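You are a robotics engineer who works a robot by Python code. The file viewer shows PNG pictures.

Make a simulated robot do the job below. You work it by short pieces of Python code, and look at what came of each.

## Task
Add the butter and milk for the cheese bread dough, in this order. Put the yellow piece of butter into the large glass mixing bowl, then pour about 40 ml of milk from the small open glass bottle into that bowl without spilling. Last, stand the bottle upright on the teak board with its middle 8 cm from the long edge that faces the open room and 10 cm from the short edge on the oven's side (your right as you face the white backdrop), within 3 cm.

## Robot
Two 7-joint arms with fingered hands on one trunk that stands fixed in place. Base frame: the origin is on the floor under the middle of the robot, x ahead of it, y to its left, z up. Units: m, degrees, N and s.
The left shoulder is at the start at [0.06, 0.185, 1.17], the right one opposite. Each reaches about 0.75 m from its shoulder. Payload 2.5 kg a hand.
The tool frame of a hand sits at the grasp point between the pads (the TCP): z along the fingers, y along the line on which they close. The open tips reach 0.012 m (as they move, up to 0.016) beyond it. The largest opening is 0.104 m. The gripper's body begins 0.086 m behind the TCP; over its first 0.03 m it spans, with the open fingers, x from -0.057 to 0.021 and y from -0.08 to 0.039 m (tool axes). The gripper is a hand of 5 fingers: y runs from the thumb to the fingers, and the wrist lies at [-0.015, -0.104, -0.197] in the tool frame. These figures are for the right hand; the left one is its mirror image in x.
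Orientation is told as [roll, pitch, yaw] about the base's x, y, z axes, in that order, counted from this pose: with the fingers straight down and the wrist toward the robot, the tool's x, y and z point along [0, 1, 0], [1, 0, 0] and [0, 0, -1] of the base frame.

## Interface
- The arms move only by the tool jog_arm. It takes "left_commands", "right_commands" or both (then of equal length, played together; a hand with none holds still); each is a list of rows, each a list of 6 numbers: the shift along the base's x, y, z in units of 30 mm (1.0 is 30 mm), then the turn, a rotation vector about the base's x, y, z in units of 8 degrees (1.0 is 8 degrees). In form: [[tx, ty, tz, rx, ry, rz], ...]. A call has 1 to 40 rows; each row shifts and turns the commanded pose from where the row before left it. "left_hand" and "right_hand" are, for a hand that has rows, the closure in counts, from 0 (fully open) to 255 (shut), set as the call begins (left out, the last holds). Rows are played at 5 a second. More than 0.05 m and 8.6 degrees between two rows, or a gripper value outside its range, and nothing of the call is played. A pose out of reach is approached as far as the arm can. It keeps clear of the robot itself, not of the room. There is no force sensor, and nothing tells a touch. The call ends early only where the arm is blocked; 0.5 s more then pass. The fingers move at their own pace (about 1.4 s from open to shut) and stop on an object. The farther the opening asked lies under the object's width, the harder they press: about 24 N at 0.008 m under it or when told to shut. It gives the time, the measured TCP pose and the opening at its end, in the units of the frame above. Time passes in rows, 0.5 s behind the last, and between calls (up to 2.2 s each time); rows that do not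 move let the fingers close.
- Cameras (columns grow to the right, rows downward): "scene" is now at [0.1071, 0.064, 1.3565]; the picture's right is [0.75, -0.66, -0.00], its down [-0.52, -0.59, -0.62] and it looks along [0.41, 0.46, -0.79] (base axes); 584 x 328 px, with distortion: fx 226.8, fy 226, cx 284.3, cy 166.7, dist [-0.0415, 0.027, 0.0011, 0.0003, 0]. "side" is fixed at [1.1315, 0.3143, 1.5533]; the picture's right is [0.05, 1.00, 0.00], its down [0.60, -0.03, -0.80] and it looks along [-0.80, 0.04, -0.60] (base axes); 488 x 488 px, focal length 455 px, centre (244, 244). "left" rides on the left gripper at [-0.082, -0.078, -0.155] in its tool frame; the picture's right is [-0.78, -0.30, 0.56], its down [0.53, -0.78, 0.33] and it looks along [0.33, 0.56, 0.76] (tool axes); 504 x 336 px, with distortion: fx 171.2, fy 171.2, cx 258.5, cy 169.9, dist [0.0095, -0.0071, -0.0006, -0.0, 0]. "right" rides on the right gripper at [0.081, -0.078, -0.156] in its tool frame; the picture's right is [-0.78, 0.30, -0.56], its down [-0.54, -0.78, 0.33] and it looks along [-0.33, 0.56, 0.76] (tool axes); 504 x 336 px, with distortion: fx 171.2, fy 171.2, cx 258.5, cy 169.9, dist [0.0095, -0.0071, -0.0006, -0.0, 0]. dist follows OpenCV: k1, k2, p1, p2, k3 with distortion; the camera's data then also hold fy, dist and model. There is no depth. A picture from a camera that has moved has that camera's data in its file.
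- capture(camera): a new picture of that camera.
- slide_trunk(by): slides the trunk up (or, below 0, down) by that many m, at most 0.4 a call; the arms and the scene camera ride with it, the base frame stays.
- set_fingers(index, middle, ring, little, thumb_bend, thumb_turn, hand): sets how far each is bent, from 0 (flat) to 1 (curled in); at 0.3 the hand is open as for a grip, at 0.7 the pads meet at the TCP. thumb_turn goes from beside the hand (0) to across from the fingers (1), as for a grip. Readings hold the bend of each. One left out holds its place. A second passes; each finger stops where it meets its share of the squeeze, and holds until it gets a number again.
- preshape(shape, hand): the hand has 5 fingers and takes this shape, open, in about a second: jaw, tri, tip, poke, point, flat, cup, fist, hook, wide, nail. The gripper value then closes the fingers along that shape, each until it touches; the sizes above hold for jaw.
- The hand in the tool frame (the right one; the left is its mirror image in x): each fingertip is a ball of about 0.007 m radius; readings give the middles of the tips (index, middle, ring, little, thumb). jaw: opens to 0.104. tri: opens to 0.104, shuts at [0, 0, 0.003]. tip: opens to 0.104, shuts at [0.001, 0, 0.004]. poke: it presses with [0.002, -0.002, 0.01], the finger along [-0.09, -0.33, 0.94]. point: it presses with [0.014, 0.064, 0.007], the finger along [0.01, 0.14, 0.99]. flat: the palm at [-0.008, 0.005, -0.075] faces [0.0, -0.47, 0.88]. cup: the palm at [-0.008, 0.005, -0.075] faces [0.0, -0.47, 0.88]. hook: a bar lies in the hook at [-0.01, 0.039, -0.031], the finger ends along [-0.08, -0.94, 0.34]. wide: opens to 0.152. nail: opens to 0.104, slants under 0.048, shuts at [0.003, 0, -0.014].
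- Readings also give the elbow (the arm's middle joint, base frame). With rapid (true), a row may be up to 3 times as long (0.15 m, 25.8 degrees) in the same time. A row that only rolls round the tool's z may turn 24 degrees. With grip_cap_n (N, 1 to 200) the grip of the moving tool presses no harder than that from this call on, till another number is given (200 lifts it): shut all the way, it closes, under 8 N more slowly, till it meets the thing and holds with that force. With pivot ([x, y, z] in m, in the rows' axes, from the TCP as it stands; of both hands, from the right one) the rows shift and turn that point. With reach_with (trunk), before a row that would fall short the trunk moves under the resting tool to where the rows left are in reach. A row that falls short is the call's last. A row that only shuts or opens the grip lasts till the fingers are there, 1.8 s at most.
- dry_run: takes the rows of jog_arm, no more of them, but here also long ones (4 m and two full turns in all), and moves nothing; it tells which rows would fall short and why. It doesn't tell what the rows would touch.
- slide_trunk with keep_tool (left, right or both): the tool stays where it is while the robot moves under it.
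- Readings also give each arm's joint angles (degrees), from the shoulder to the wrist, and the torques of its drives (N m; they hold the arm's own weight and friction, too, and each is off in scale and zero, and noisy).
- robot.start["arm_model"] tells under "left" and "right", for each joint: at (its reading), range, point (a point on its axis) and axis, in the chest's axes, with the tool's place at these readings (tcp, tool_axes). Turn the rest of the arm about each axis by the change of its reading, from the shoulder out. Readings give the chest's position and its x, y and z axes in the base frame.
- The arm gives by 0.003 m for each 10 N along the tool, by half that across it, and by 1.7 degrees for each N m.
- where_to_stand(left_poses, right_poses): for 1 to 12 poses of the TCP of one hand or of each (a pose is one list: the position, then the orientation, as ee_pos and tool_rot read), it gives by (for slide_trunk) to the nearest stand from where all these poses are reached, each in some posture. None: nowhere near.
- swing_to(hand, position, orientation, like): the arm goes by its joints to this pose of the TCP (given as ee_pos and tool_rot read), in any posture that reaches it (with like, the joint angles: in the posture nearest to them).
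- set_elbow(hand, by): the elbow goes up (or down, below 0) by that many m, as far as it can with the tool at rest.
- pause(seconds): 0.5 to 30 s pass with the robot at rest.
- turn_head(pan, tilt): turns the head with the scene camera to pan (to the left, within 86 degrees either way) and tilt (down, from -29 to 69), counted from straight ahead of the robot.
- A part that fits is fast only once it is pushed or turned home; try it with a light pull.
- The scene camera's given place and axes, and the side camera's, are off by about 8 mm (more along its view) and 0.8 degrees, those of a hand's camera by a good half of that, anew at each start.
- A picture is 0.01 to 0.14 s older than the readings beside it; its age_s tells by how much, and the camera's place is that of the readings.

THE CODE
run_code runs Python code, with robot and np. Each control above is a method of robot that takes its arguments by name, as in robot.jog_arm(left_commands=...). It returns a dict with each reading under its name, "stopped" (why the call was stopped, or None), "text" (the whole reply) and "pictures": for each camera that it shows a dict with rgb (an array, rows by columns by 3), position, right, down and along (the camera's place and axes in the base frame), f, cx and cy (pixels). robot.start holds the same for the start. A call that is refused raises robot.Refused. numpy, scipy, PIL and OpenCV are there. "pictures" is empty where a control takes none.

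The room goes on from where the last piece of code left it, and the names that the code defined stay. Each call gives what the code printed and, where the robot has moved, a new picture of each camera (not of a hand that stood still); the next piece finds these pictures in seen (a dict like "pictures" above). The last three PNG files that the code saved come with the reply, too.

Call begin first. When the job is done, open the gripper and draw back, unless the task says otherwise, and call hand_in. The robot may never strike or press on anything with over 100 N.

Request:
begin()

```text
The code runs in /workdir/runs/start0.
time_s: 0.0
left_ee_pos: [0.3252, 0.3529, 1.2761]
left_tool_rot: [-0.1, 0.1, 0.1]
left_grip_width: 0.1037
left_shape: jaw
left_bend: [0.3, 0.3, 0.3, 0.3, 0.3, 0.97]
left_fingertips: [[-0.0062, 0.0582, 0.0032], [0.0109, 0.0593, 0.0039], [0.0278, 0.0607, -0.0002], [0.0428, 0.0564, -0.0188], [0.0006, -0.0584, 0.0021]]
left_joint angles: [21.1, 121.8, 20.8, 94.1, 120.5, -89.8, 14.4]
left_joint torques: [2.82, 6.65, 3.88, -1.93, -0.25, 0.74, -0.05]
left_elbow: [0.0243, 0.4095, 1.3154]
right_ee_pos: [0.3213, 0.0409, 1.3014]
right_tool_rot: [0.0, 0.1, 0.0]
right_grip_width: 0.1033
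right_shape: jaw
right_bend: [0.3, 0.3, 0.3, 0.3, 0.3, 0.97]
right_fingertips: [[0.0051, 0.0581, 0.0023], [-0.0111, 0.0597, 0.0039], [-0.0275, 0.059, -0.0004], [-0.0428, 0.0561, -0.0186], [0.0005, -0.0593, 0.0016]]
right_joint angles: [146.7, 9.9, -79.1, 83.7, -71.6, 105.6, -101.8]
right_joint torques: [5.57, 2.16, 2.38, -2.42, -0.69, -0.14, 0.01]
right_elbow: [0.2054, -0.2126, 1.3976]
trunk travel left (down, up): [-0.725, 0.125]
chest position: [0.0022, 0.0025, 1.1708]
chest axes: [[1.0, 0.0004, -0.0021], [-0.0004, 1.0, -0.0019], [0.0021, 0.0019, 1.0]]
head pan, tilt: [48.5, 51.6]
at 0 s; pictures: scene, right, left, side
```

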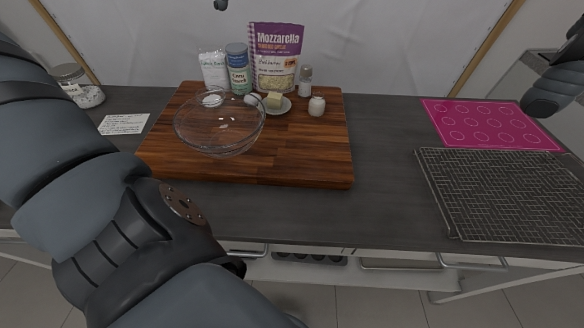

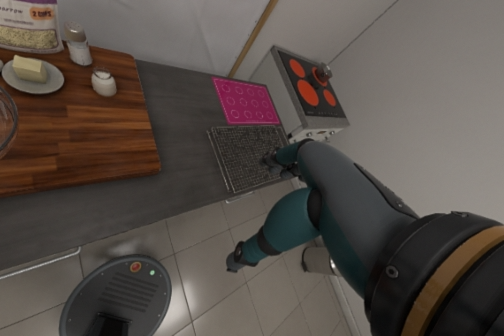

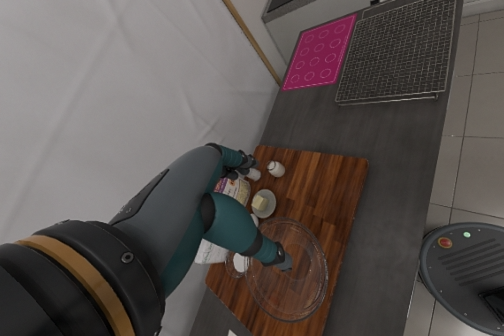

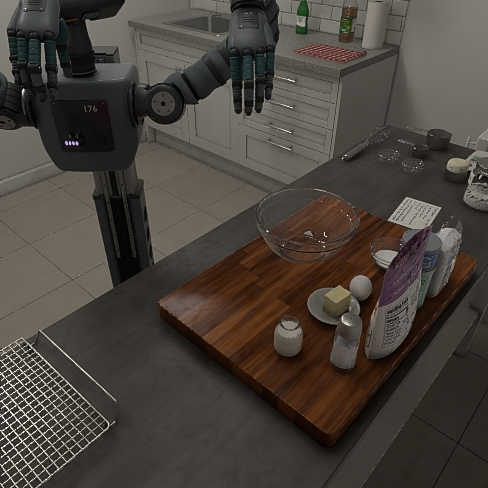

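```python
import numpy as np, cv2, json
from PIL import Image
S=robot.start
print(S.keys())
for k,v in S['pictures'].items():
    print(k,{a:(b if a!='rgb' else b.shape) for a,b in v.items()})
print(S['arm_model'])
def save(p,name,box=None,sc=3):
    im=Image.fromarray(np.asarray(p['rgb']).astype(np.uint8))
    if box: im=im.crop(box)
    im=im.resize((im.width*sc,im.height*sc),Image.BICUBIC); im.save(name)
save(S['pictures']['scene'],'a.png',(120,0,380,200),5)
save(S['pictures']['side'],'b.png',(150,170,488,460),4)
save(S['pictures']['right'],'c.png',(0,0,252,220),5)
```

```text
dict_keys(['stopped', 'text', 'time_s', 'left_ee_pos', 'left_tool_rot', 'left_grip_width', 'left_shape', 'left_bend', 'left_fingertips', 'left_joint angles', 'left_joint torques', 'left_elbow', 'right_ee_pos', 'right_tool_rot', 'right_grip_width', 'right_shape', 'right_bend', 'right_fingertips', 'right_joint angles', 'right_joint torques', 'right_elbow', 'trunk travel left (down, up)', 'chest position', 'chest axes', 'head pan, tilt', 'pictures', 'arm_model'])
scene {'position': array([0.1071, 0.064 , 1.3565]), 'right': array([ 7.489e-01, -6.626e-01, -3.000e-04]), 'down': array([-0.5206, -0.5881, -0.6189]), 'along': array([ 0.41  ,  0.4637, -0.7855]), 'f': 226.8, 'cx': 284.3, 'cy': 166.7, 'fy': 226.0, 'dist': array([-0.0415,  0.027 ,  0.0011,  0.0003,  0.    ]), 'model': 'radial', 'age_s': 0.039, 'rgb': (328, 584, 3)}
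right {'position': array([0.2453, 0.1218, 1.4563]), 'right': array([ 0.2971, -0.7765,  0.5556]), 'down': array([-0.777 , -0.5349, -0.332 ]), 'along': array([ 0.555 , -0.3331, -0.7623]), 'f': 171.2, 'cx': 258.5, 'cy': 169.9, 'fy': 171.2, 'dist': array([ 0.0095, -0.0071, -0.0006, -0.    ,  0.    ]), 'model': 'radial', 'age_s': 0.044, 'rgb': (336, 504, 3)}
left {'position': array([0.2489, 0.2707, 1.4312]), 'right': array([-0.2952, -0.7772, -0.5557]), 'down': array([-0.7783,  0.5329, -0.3319]), 'along': array([ 0.5542,  0.3346, -0.7623]), 'f': 171.2, 'cx': 258.5, 'cy': 169.9, 'fy': 171.2, 'dist': array([ 0.0095, -0.0071, -0.0006, -0.    ,  0.    ]), 'model': 'radial', 'age_s': 0.045, 'rgb': (336, 504, 3)}
side {'position': array([1.1315, 0.3143, 1.5533]), 'right': array([0.0508, 0.9987, 0.    ]), 'down': array([ 0.5974, -0.0304, -0.8014]), 'along': array([-0.8003,  0.0407, -0.5982]), 'f': 454.9, 'cx': 244.0, 'cy': 244.0, 'age_s': 0.041, 'rgb': (488, 488, 3)}
{'left': {'at': [21.11, 121.81, 20.79, 94.09, 120.48, -89.84, 14.42], 'range': [[-66.0, 170.0], [-23.0, 147.0], [-147.0, 147.0], [2.0, 144.0], [-164.0, 164.0], [-115.0, 115.0], [-172.0, 172.0]], 'point': [[0.0576, 0.1225, 0.0003], [0.0576, 0.1827, 0.0004], [0.0421, 0.2515, 0.0404], [0.0213, 0.4082, 0.1459], [0.0817, 0.4046, 0.2042], [0.2159, 0.3615, 0.3052], [0.2491, 0.3616, 0.2614]], 'axis': [[0.0, -1.0, -0.0019], [0.9321, -0.0007, 0.3621], [0.1909, -0.8488, -0.493], [0.6185, 0.494, -0.6111], [-0.7739, 0.2483, -0.5826], [-0.1965, -0.9687, -0.1519], [-0.6043, -0.0024, 0.7968]], 'slides': [False, False, False, False, False, False, False], 'tcp': [0.321, 0.347, 0.1083], 'tool_axes': [[-0.002, 1.0, 0.0015], [1.0, 0.002, 0.0031], [0.0031, 0.0015, -1.0]]}, 'right': {'at': [146.7, 9.93, -79.08, 83.67, -71.64, 105.63, -101.82],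 'range': [[-66.0, 170.0], [-23.0, 147.0], [-147.0, 147.0], [2.0, 144.0], [-164.0, 164.0], [-115.0, 115.0], [-172.0, 172.0]], 'point': [[0.0576, -0.1271, -0.0002], [0.0576, -0.1873, -0.0003], [0.1012, -0.2014, 0.0665], [0.2018, -0.2149, 0.2272], [0.2122, -0.1437, 0.2705], [0.2111, 0.0196, 0.3288], [0.2444, 0.0197, 0.285]], 'axis': [[0.0, -1.0, -0.0019], [0.8369, 0.0011, -0.5473], [0.5391, -0.1741, 0.8241], [-0.8397, -0.1876, 0.5097], [-0.0061, 0.9416, 0.3366], [-0.7799, 0.2062, -0.5909], [0.6043, 0.0025, -0.7968]], 'slides': [False, False, False, False, False, False, False], 'tcp': [0.3162, 0.0352, 0.132], 'tool_axes': [[-0.0004, 1.0, 0.0029], [1.0, 0.0004, 0.0031], [0.0031, 0.0029, -1.0]]}}
at 0 s; pictures: a.png, b.png, c.png
```

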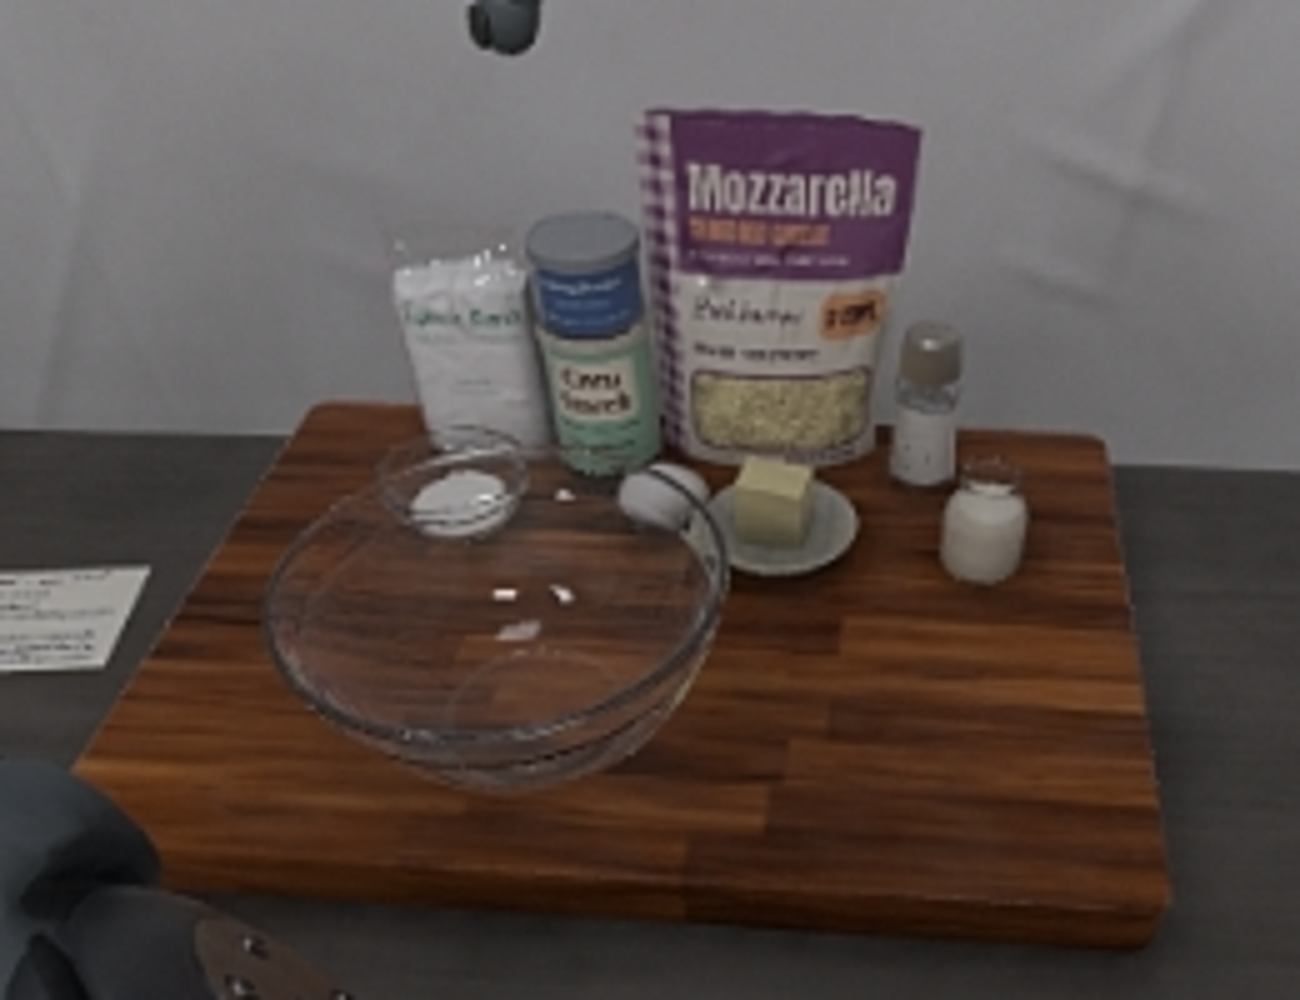

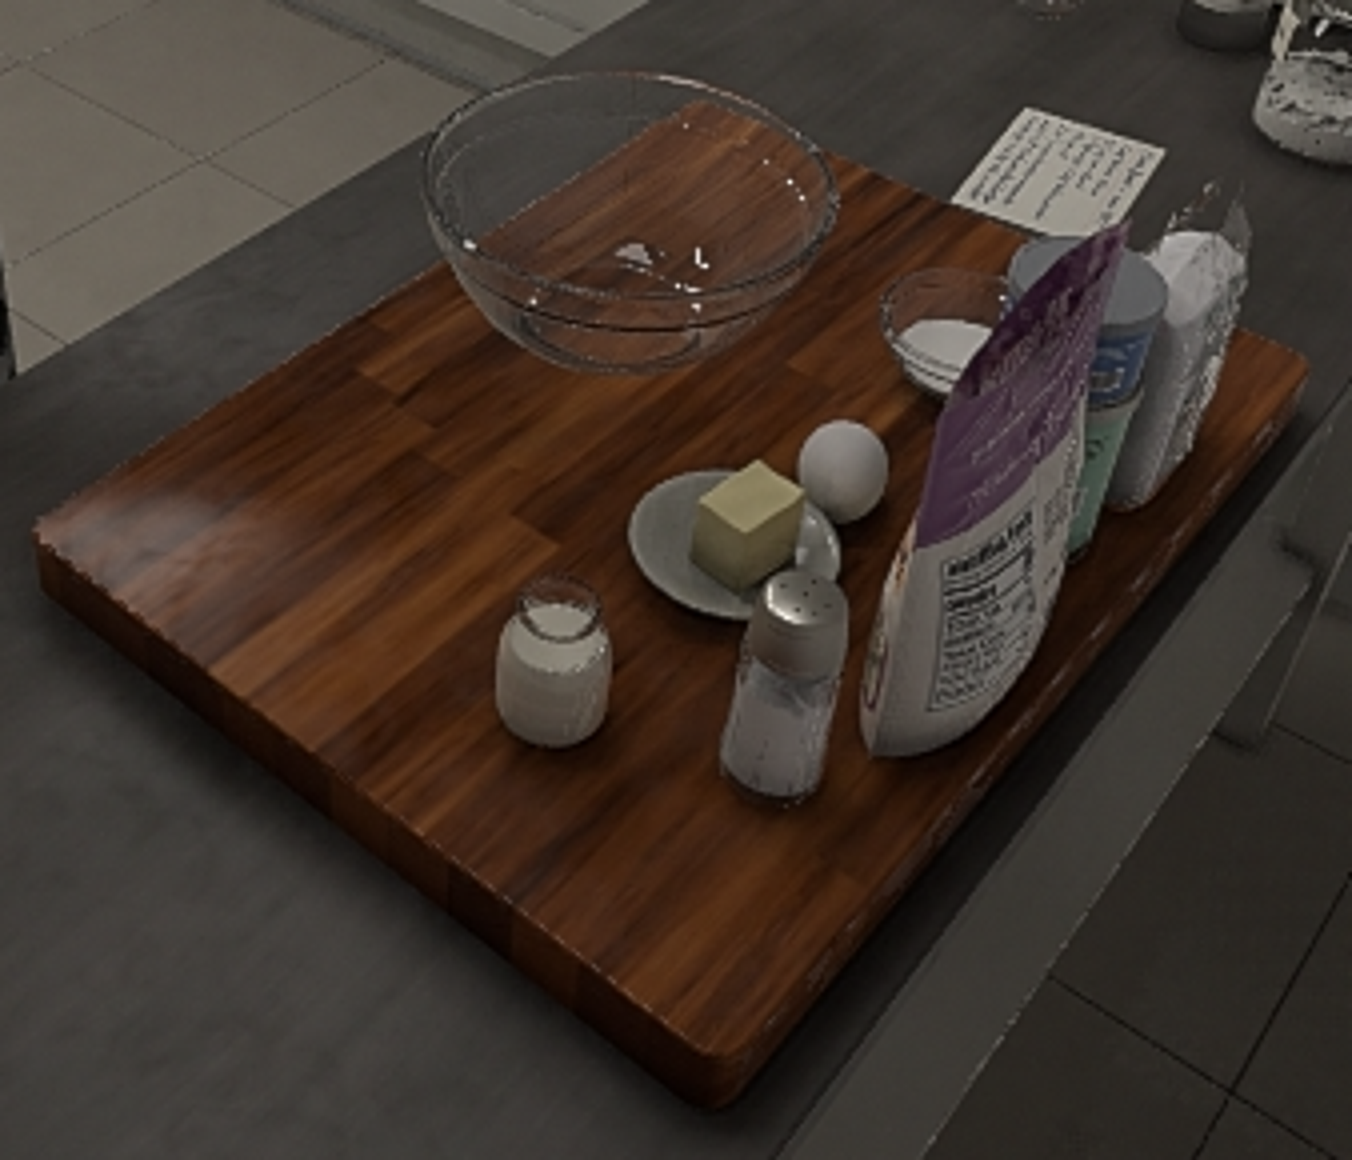

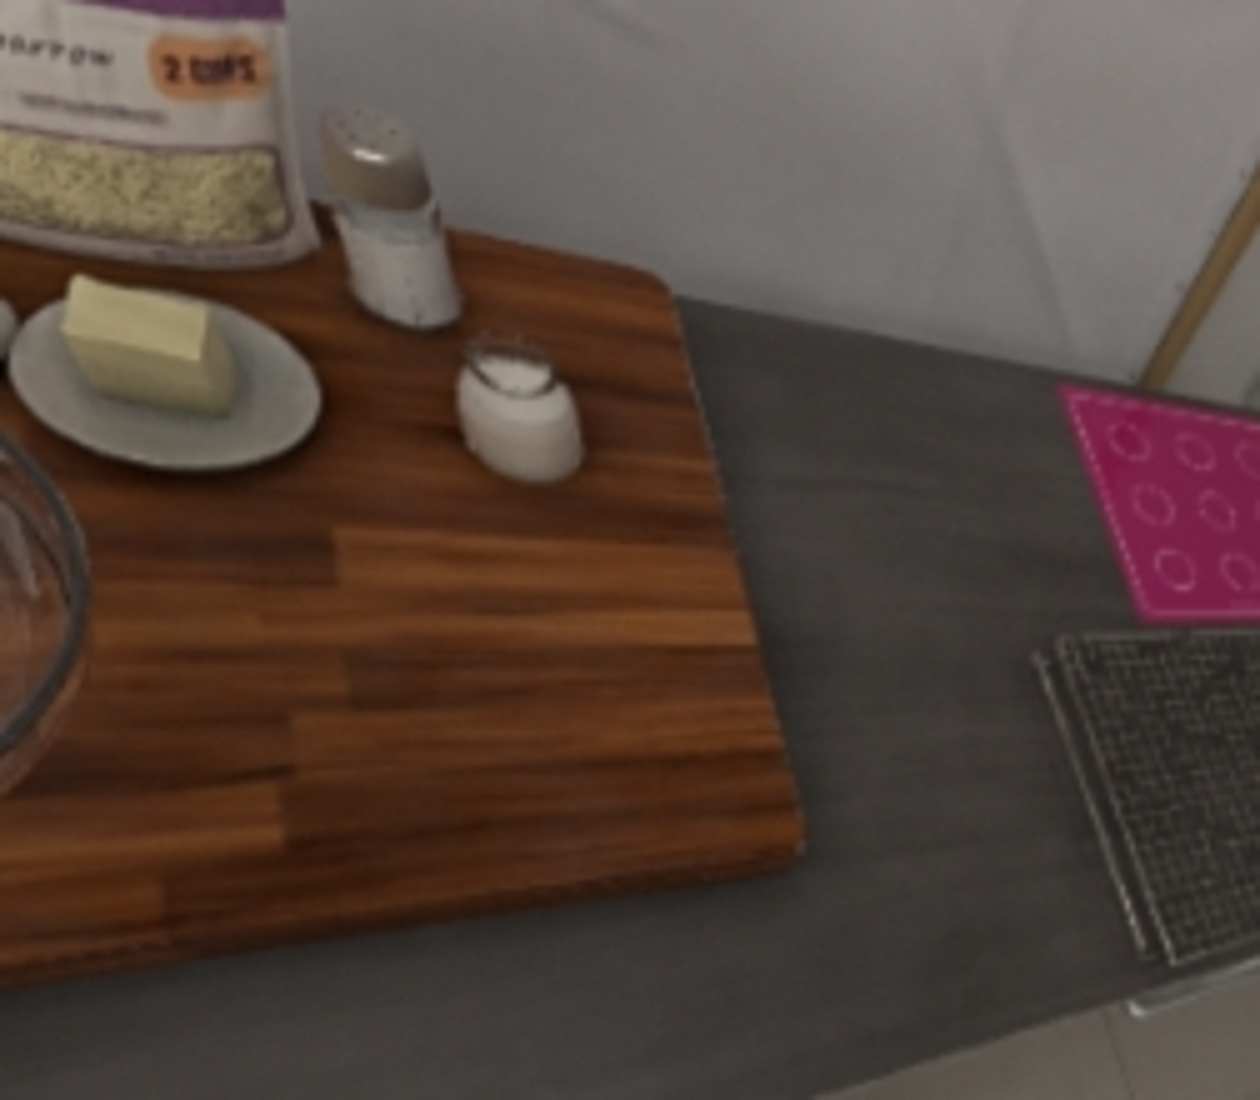

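```python
from scipy.spatial.transform import Rotation as Rot
from scipy.optimize import least_squares
np.set_printoptions(precision=4,suppress=True,linewidth=160)
def Kof(p):
    return np.array([[p['f'],0,p['cx']],[0,p.get('fy',p['f']),p['cy']],[0,0,1.]]), np.array(p.get('dist',np.zeros(5)),float)
def Rc(p):
    R=np.array([p['right'],p['down'],p['along']],float).T
    u,s,vt=np.linalg.svd(R); return u@vt
def ray(p,uv):
    K,d=Kof(p)
    n=cv2.undistortPoints(np.array([[uv]],float),K,d)[0,0]
    v=Rc(p)@np.array([n[0],n[1],1.]); return np.array(p['position'],float),v/np.linalg.norm(v)
def proj(p,X):
    X=np.atleast_2d(np.array(X,float)); K,d=Kof(p)
    Xc=(X-p['position'])@Rc(p)
    uv,_=cv2.projectPoints(Xc,np.zeros(3),np.zeros(3),K,d); return uv[:,0]
def onz(p,uv,z):
    o,v=ray(p,uv); return o+v*(z-o[2])/v[2]
def tri(*obs):
    A=np.zeros((3,3));b=np.zeros(3);rs=[]
    for p,uv in obs:
        o,v=ray(p,uv);M=np.eye(3)-np.outer(v,v);A+=M;b+=M@o;rs.append((o,M))
    X=np.linalg.solve(A,b)
    return X,np.array([np.linalg.norm(M@(X-o)) for o,M in rs])
P0=S['pictures']
def sc(x,y): return (P0['scene'],(120+x/5-0.5,y/5-0.5))
def sd(x,y): return (P0['side'],(150+x/4-0.5,170+y/4-0.5))
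def rt(x,y): return (P0['right'],(x/5-0.5,y/5-0.5))
print('near right',tri(sc(1168,908),sd(33,527),rt(805,848)))
print('far right',tri(sc(1104,437),sd(718,1060),rt(668,277)))
print('far left',tri(sc(315,402),sd(1312,358)))
print('near left',tri(sc(72,772),sd(697,97)))
print('bottle mouth',tri(sc(992,472),sd(559,607),rt(508,362)))
print('butter top',tri(sc(774,477),sd(751,496),rt(138,318)))
print('salt top',tri(sc(934,335),sd(803,595),rt(365,135)))
print('egg',tri(sc(664,495),sd(843,470)))
print('bowl rim',tri(sc(497,600),sd(631,185)))
print('plate',tri(sc(780,527),sd(733,543),rt(165,378)))
print('bag top R',tri(sc(922,130),sd(1075,265)), tri(sc(645,110),sd(1128,222)))
save(P0['left'],'a.png',(190,130,400,336),5)
```

```text
near right (array([0.444 , 0.1799, 0.9013]), array([0.0086, 0.0081, 0.0014]))
far right (array([0.7484, 0.4716, 0.896 ]), array([0.0079, 0.0063, 0.0038]))
far left (array([0.3363, 0.8972, 0.8976]), array([0.0024, 0.0024]))
near left (array([0.0737, 0.5883, 0.9312]), array([0.0072, 0.0072]))
bottle mouth (array([0.5713, 0.4296, 0.9652]), array([0.0064, 0.0075, 0.0031]))
butter top (array([0.488 , 0.5331, 0.9481]), array([0.0053, 0.0049, 0.0037]))
salt top (array([0.6081, 0.5211, 1.0035]), array([0.0045, 0.0037, 0.0035]))
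egg (array([0.4422, 0.5932, 0.9217]), array([0.0043, 0.0043]))
bowl rim (array([0.2767, 0.5012, 0.9888]), array([0.0001, 0.0001]))
plate (array([0.4858, 0.529 , 0.9147]), array([0.0036, 0.0053, 0.0039]))
bag top R (array([0.6078, 0.5773, 1.1348]), array([0.0352, 0.0352])) (array([0.5058, 0.6674, 1.1146]), array([0.0006, 0.0006]))
at 0 s; pictures: a.png
```

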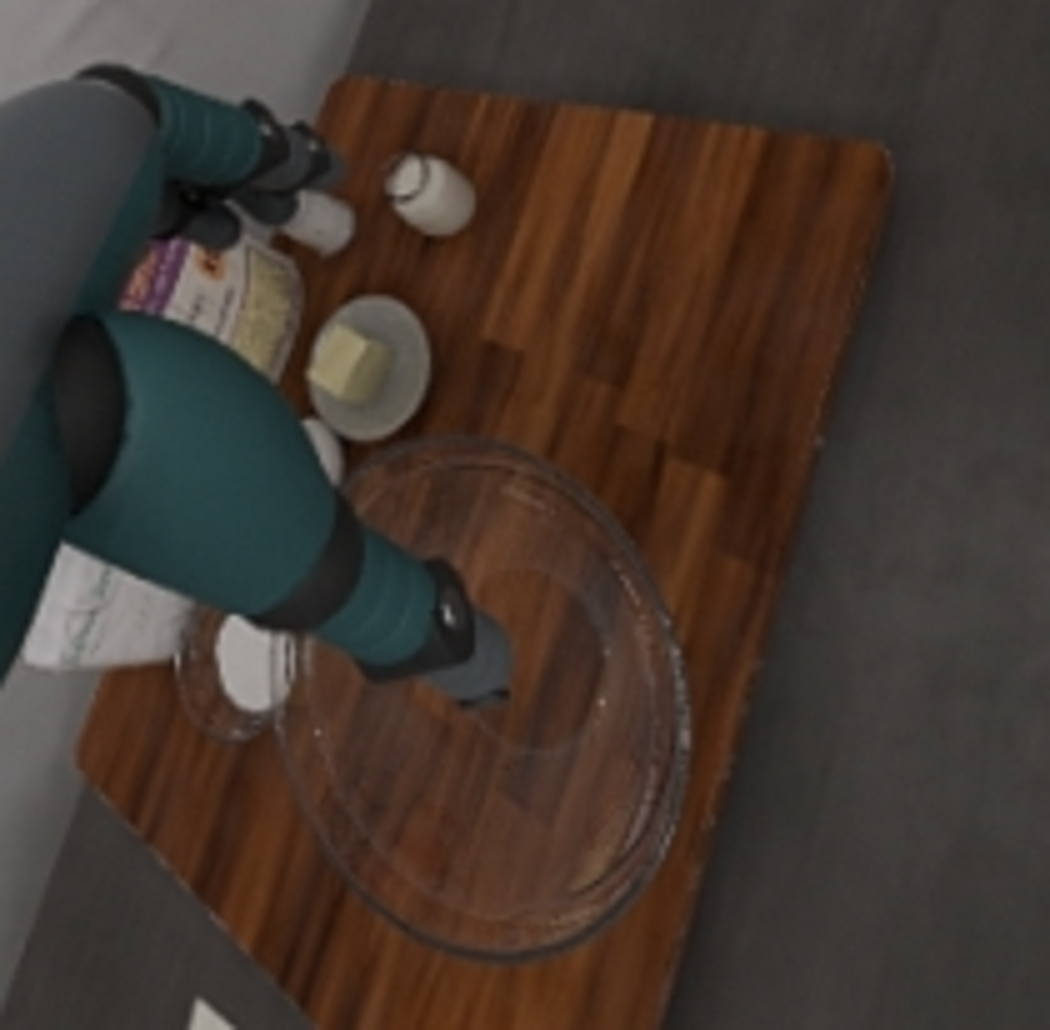

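```python
R0=np.array([[0,1,0],[1,0,0],[0,0,-1.]]).T
def rpy2R(r): return Rot.from_euler('xyz',r,degrees=True).as_matrix()@R0
def R2rpy(R): return Rot.from_matrix(R@R0.T).as_euler('xyz',degrees=True)
last=dict(S)
def upd(r):
    for k,v in r.items():
        if k!='pictures': last[k]=v
    return r
def pose(h): return np.array(last[h+'_ee_pos'],float),rpy2R(last[h+'_tool_rot'])
def mkrows(p0,Ra,p1,Rb,step=0.02,astep=5,n=None,smooth=False):
    dp=np.array(p1)-p0; rv=Rot.from_matrix(Rb@Ra.T).as_rotvec(degrees=True)
    if n is None: n=max(1,int(np.ceil(max(np.linalg.norm(dp)/step,np.linalg.norm(rv)/astep)*(1.5 if smooth else 1))))
    t=np.linspace(0,1,n+1)
    if smooth: t=3*t**2-2*t**3
    return [list(map(float,np.r_[dp*d/0.03,rv*d/8])) for d in np.diff(t)]
def show(r,h):
    print('t',r['time_s'],'stopped',r['stopped'],'pos',r[h+'_ee_pos'],'rot',r[h+'_tool_rot'],'w',r[h+'_grip_width'],'\n  q',r[h+'_joint angles'],'elbow',r[h+'_elbow'],'chest',r['chest position'])
def play(h,rows,verbose=True,**kw):
    for i in range(0,len(rows),40):
        r=upd(robot.jog_arm(**{h+'_commands':rows[i:i+40]},**kw))
        if r['stopped']: print('STOP',r['stopped']); break
    if verbose: show(r,h)
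    return r
def goto(h,p,R=None,step=0.02,astep=5,smooth=False,verbose=True,**kw):
    p0,Ra=pose(h)
    if R is None: R=Ra
    return play(h,mkrows(p0,Ra,p,R,step,astep,smooth=smooth),verbose,**kw)
def dry(h,wps,start=None):
    p0,Ra=start or pose(h); rows=[]
    for p,R in wps:
        rows+=mkrows(p0,Ra,p,R,n=1); p0,Ra=np.array(p),R
    r=robot.dry_run(**{h+'_commands':rows}); print(r['text']); return r
C=np.array([0.444,0.18,0.]); W=np.array([0.722,0.692,0]); U=np.array([0.692,-0.722,0]); Z=np.array([0,0,1.])
def B(u,w,z): return C+U*u+W*w+Z*z
def toB(X): d=np.array(X)-C; return np.array([d@U,d@W,d[2]])
r=dry('left',[(B(-0.21,0.19,1.10),rpy2R([0,0,44]))])
print(r.keys())
r=dry('left',[(B(-0.21,0.19,1.10),rpy2R([0,0,44])),(B(-0.224,0.276,1.05),rpy2R([0,0,40])),(B(-0.224,0.276,0.93),rpy2R([0,0,40]))])
```

```text
every row is in reach
left fingertips at the last pose, as now bent (base frame): [[0.481, 0.497, 1.097], [0.47, 0.51, 1.096], [0.459, 0.523, 1.1], [0.447, 0.531, 1.119], [0.393, 0.42, 1.098]]
dict_keys(['stopped', 'text', 'every row is in reach', 'left fingertips at the last pose, as now bent (base frame)', 'pictures'])
every row is in reach
left fingertips at the last pose, as now bent (base frame): [[0.536, 0.563, 0.927], [0.526, 0.577, 0.926], [0.516, 0.59, 0.93], [0.504, 0.6, 0.949], [0.443, 0.492, 0.928]]
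at 0 s; pictures: scene, side
```

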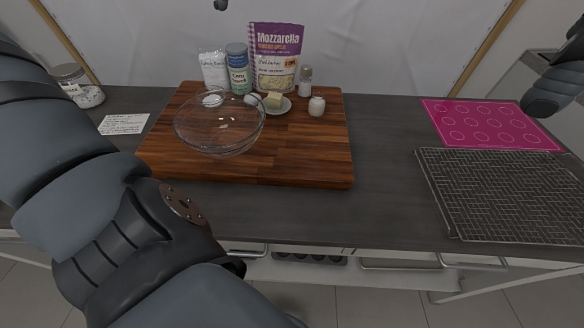

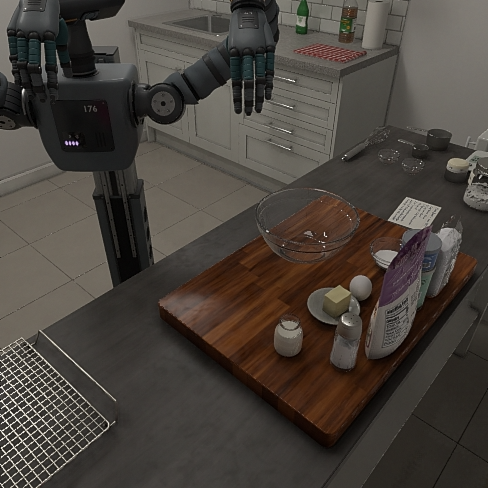

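```python
views=[]
def keep(r,tag=''):
    for k,p in r['pictures'].items():
        p=dict(p); p['cam']=k; p['tag']=tag
        if k in('left','right'): p['tcp']=pose(k)
        views.append(p)
    return {views[-len(r['pictures'])+i]['cam']:len(views)-len(r['pictures'])+i for i in range(len(r['pictures']))}
print(keep(S,'start'))
r=goto('left',B(-0.19,0.18,1.10),rpy2R([0,0,44]),smooth=True)
print(r['pictures'].keys())
def snap(cam,tag=''):
    r=upd(robot.capture(camera=cam)); i=keep(r,tag); return i[cam]
i=snap('left','v1'); print(i)
save(views[i],'a.png',None,3)
```

```text
{'scene': 0, 'right': 1, 'left': 2, 'side': 3}
t 4.6 stopped None pos [0.4426, 0.4404, 1.0997] rot [0.1, 0.2, 44.1] w 0.1037 
  q [-8.1, 123.3, 7.8, 98.2, 89.3, -64.9, 64.5] elbow [0.1012, 0.4096, 1.315] chest [0.0039, 0.0024, 1.1696]
dict_keys([])
4
at 5 s; pictures: scene, left, side, a.png
```

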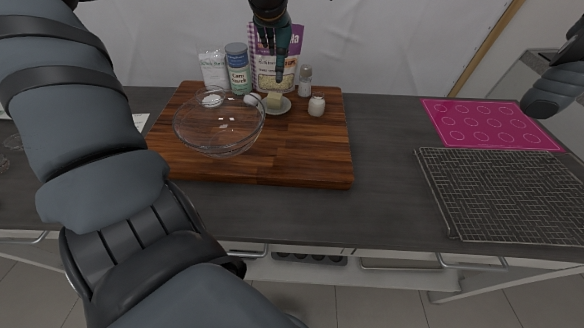

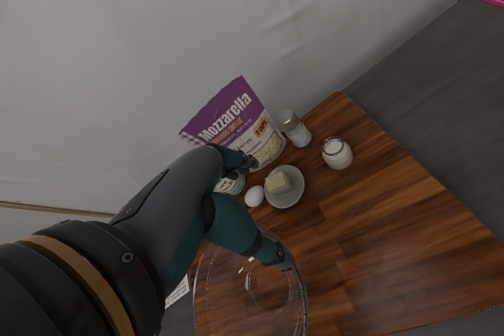

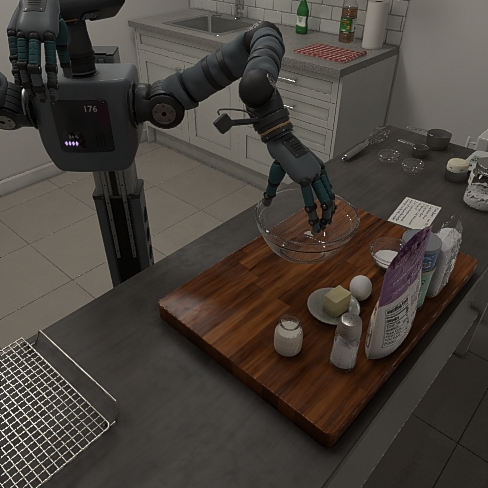

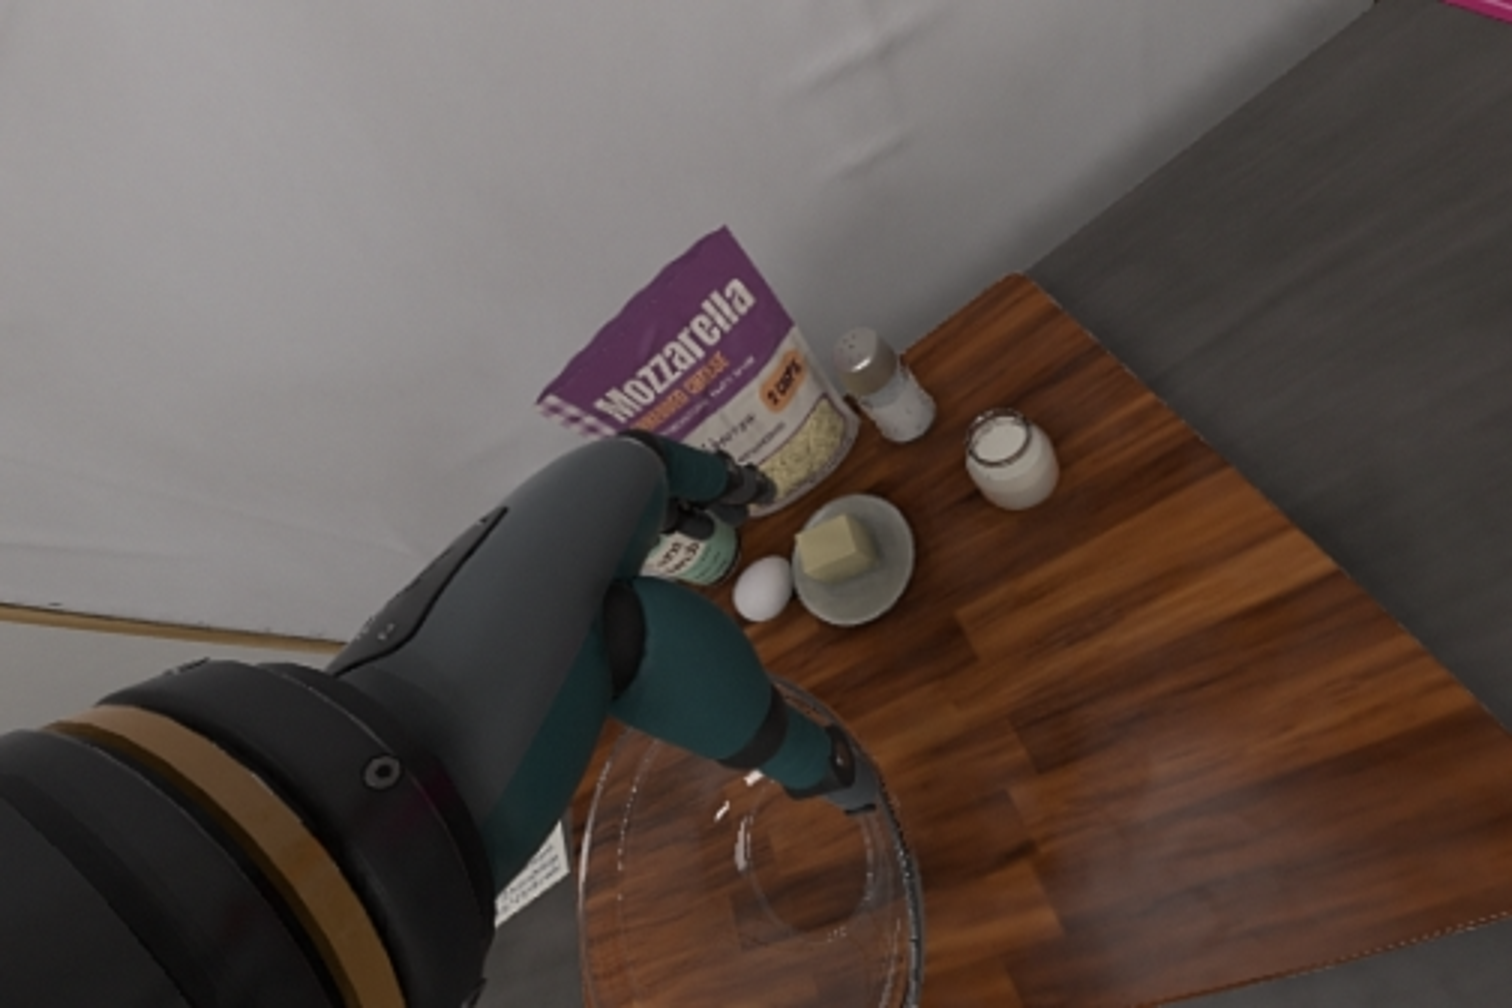

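```python
ids=[]
for tag,b,rp in [('v2',(-0.16,0.20,1.03),[0,0,44]),('v3',(-0.10,0.17,1.02),[0,0,5]),('v4',(-0.12,0.17,1.04),[0,0,75])]:
    r=goto('left',B(*b),rpy2R(rp),smooth=True)
    upd(robot.pause(seconds=0.5))
    ids.append(snap('left',tag)); snap('side',tag); snap('scene',tag)
print(ids)
for i,n in zip(ids,'abc'): save(views[i],n+'.png',(126,0,504,336),3)
```

```text
t 6.2 stopped None pos [0.4764, 0.4333, 1.0309] rot [-0.2, -0.1, 44.1] w 0.1037 
  q [-25.2, 124.8, 11.1, 96.5, 82.5, -54.4, 74.9] elbow [0.1469, 0.4008, 1.3053] chest [0.0044, 0.0024, 1.1696]
t 9.4 stopped None pos [0.4987, 0.3715, 1.0187] rot [0.0, 0.1, 5.0] w 0.1037 
  q [-30.9, 118.3, 20.3, 95.4, 95.3, -41.2, 29.8] elbow [0.1443, 0.4196, 1.2727] chest [0.0044, 0.0023, 1.1696]
t 14.1 stopped None pos [0.4839, 0.3822, 1.0404] rot [-0.1, 0.1, 74.5] w 0.1037 
  q [-41.2, 135.7, 30.5, 91.3, 86.7, -80.0, 107.5] elbow [0.2054, 0.3627, 1.3081] chest [0.0047, 0.0014, 1.1703]
[5, 8, 11]
at 15 s; pictures: scene, left, side, a.png, b.png, c.png
```

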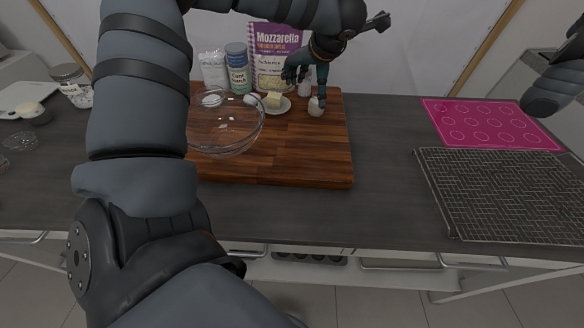

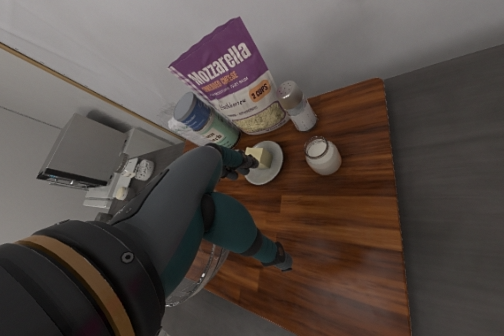

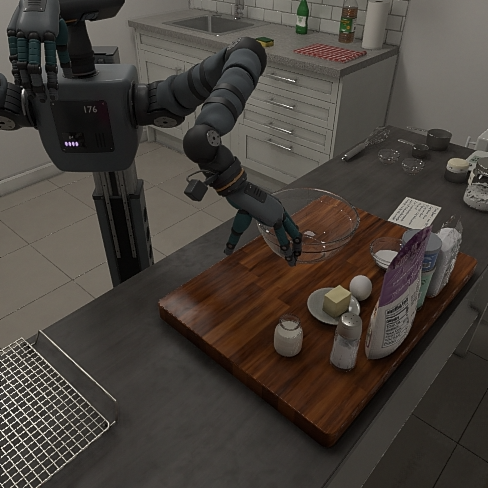

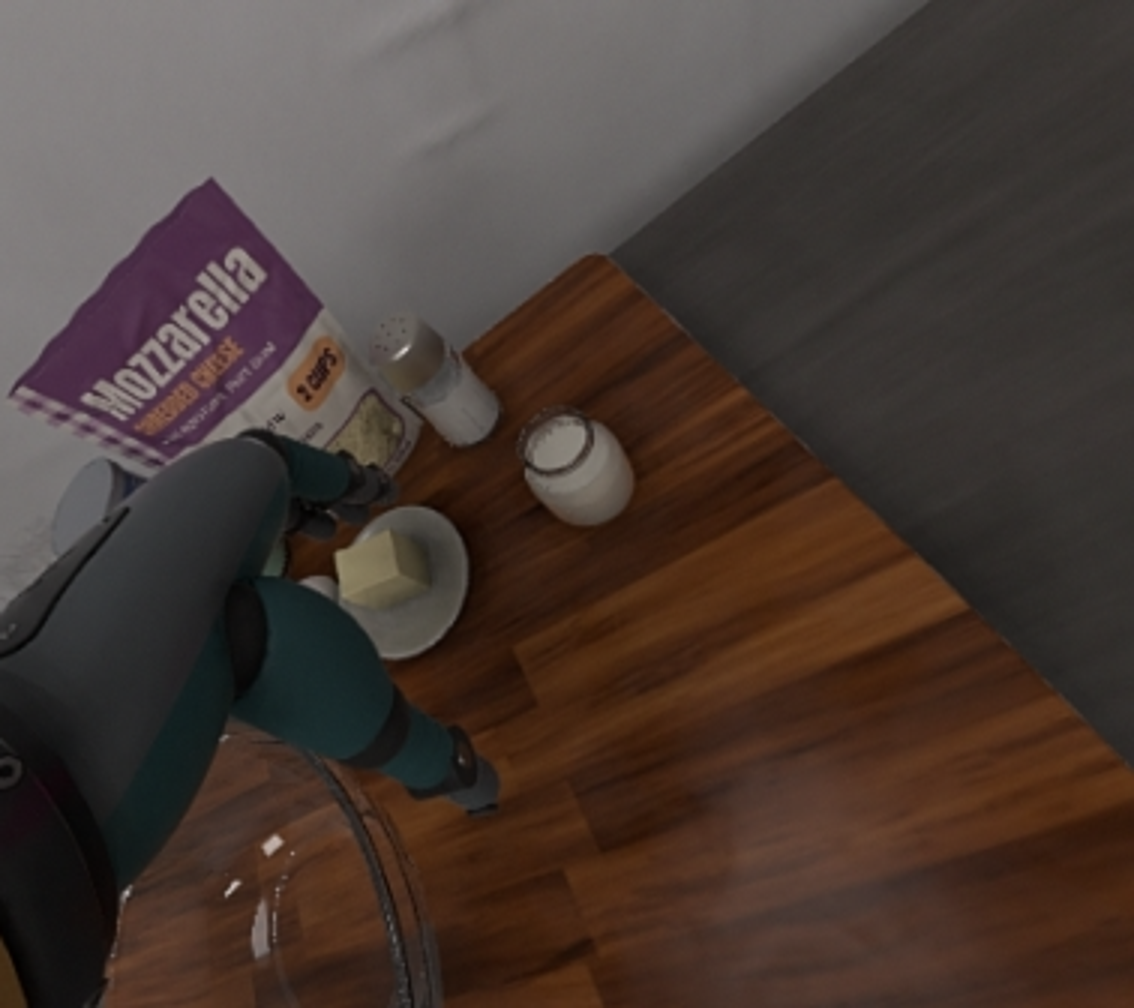

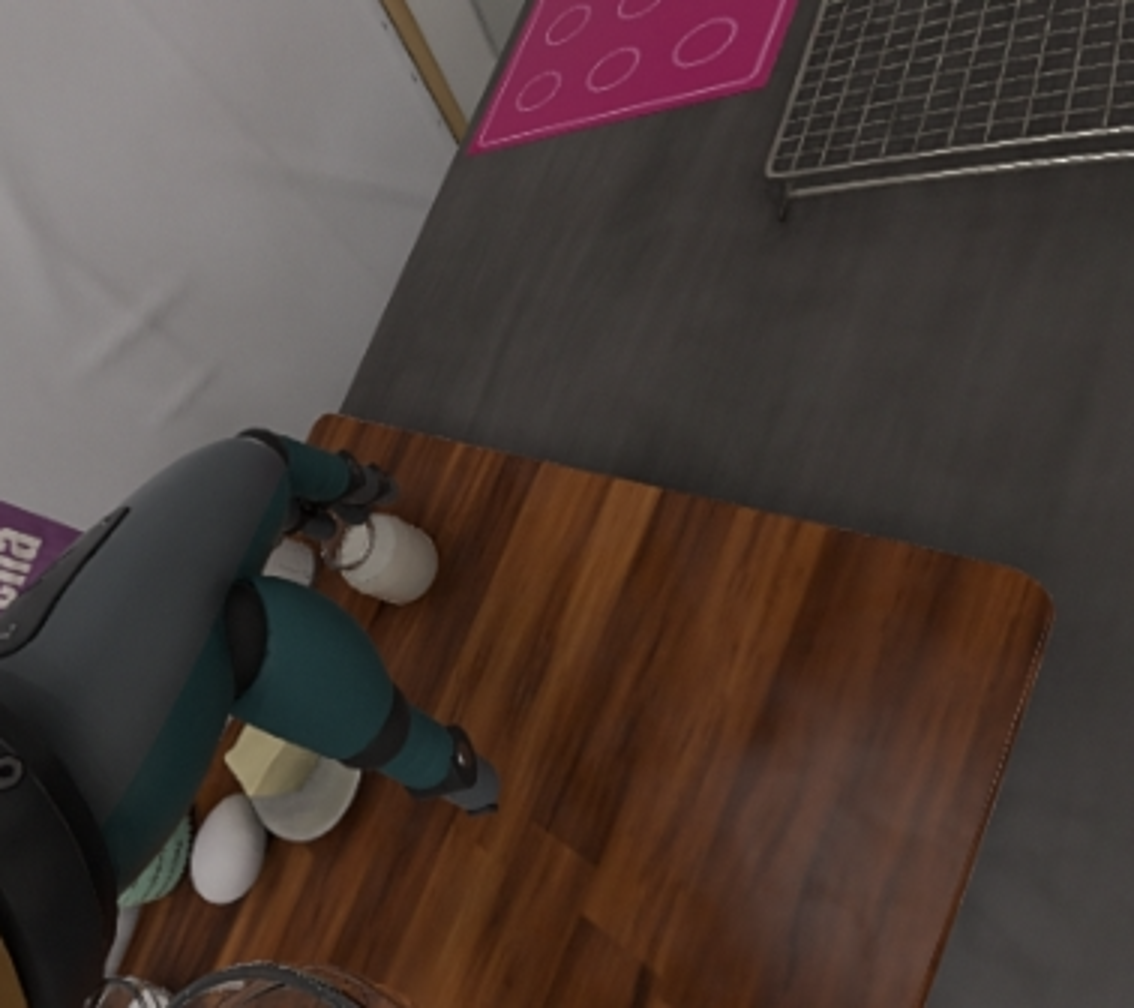

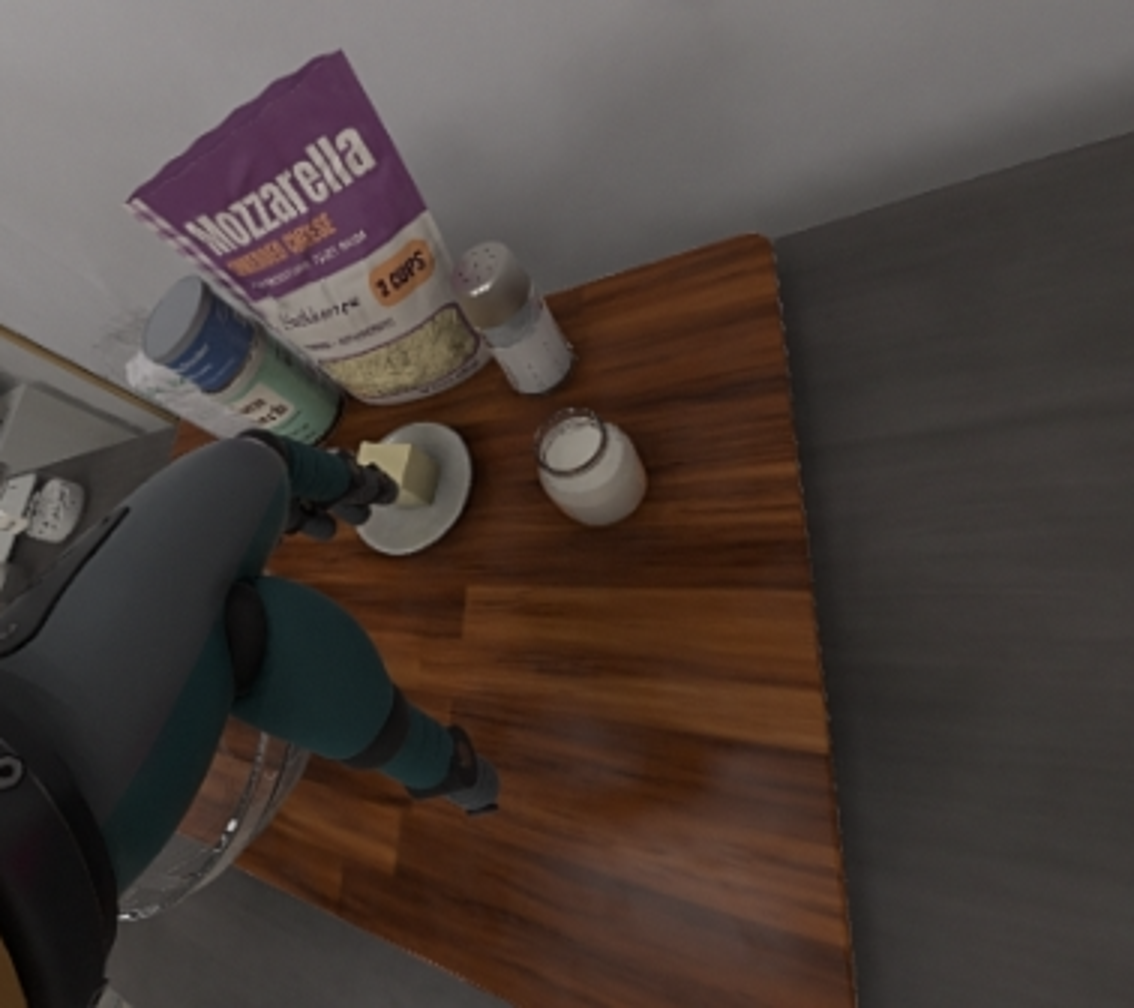

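```python
def gridB(z,u0=-0.62,u1=0.03,w0=-0.03,w1=0.46,res=0.001):
    uu,ww=np.meshgrid(np.arange(u0,u1,res),np.arange(w1,w0,-res))
    return C+uu[...,None]*U+ww[...,None]*W+Z*z
def rect(p,G):
    X=G.reshape(-1,3); Xc=(X-p['position'])@Rc(p); K,d=Kof(p)
    x=Xc[:,0]/Xc[:,2];y=Xc[:,1]/Xc[:,2];r2=x*x+y*y
    k=1+d[0]*r2+d[1]*r2**2+d[4]*r2**3
    xd=x*k+2*d[2]*x*y+d[3]*(r2+2*x*x); yd=y*k+d[2]*(r2+2*y*y)+2*d[3]*x*y
    u=K[0,0]*xd+K[0,2];v=K[1,1]*yd+K[1,2]
    bad=(Xc[:,2]<=0.01)|(r2>4); u[bad]=-100
    return cv2.remap(np.asarray(p['rgb']).astype(np.uint8),u.reshape(G.shape[:2]).astype(np.float32),v.reshape(G.shape[:2]).astype(np.float32),cv2.INTER_CUBIC)
G=gridB(0.90)
use=[0,1,2,3,4,5,8,11]
ims=[rect(views[i],G) for i in use]
ims.append(np.zeros_like(ims[0]))
M=np.vstack([np.hstack(ims[i*3:i*3+3]) for i in range(3)])
Image.fromarray(np.clip(M*1.6,0,255).astype(np.uint8)).save('a.png')
```

```text
at 15 s; pictures: a.png
```

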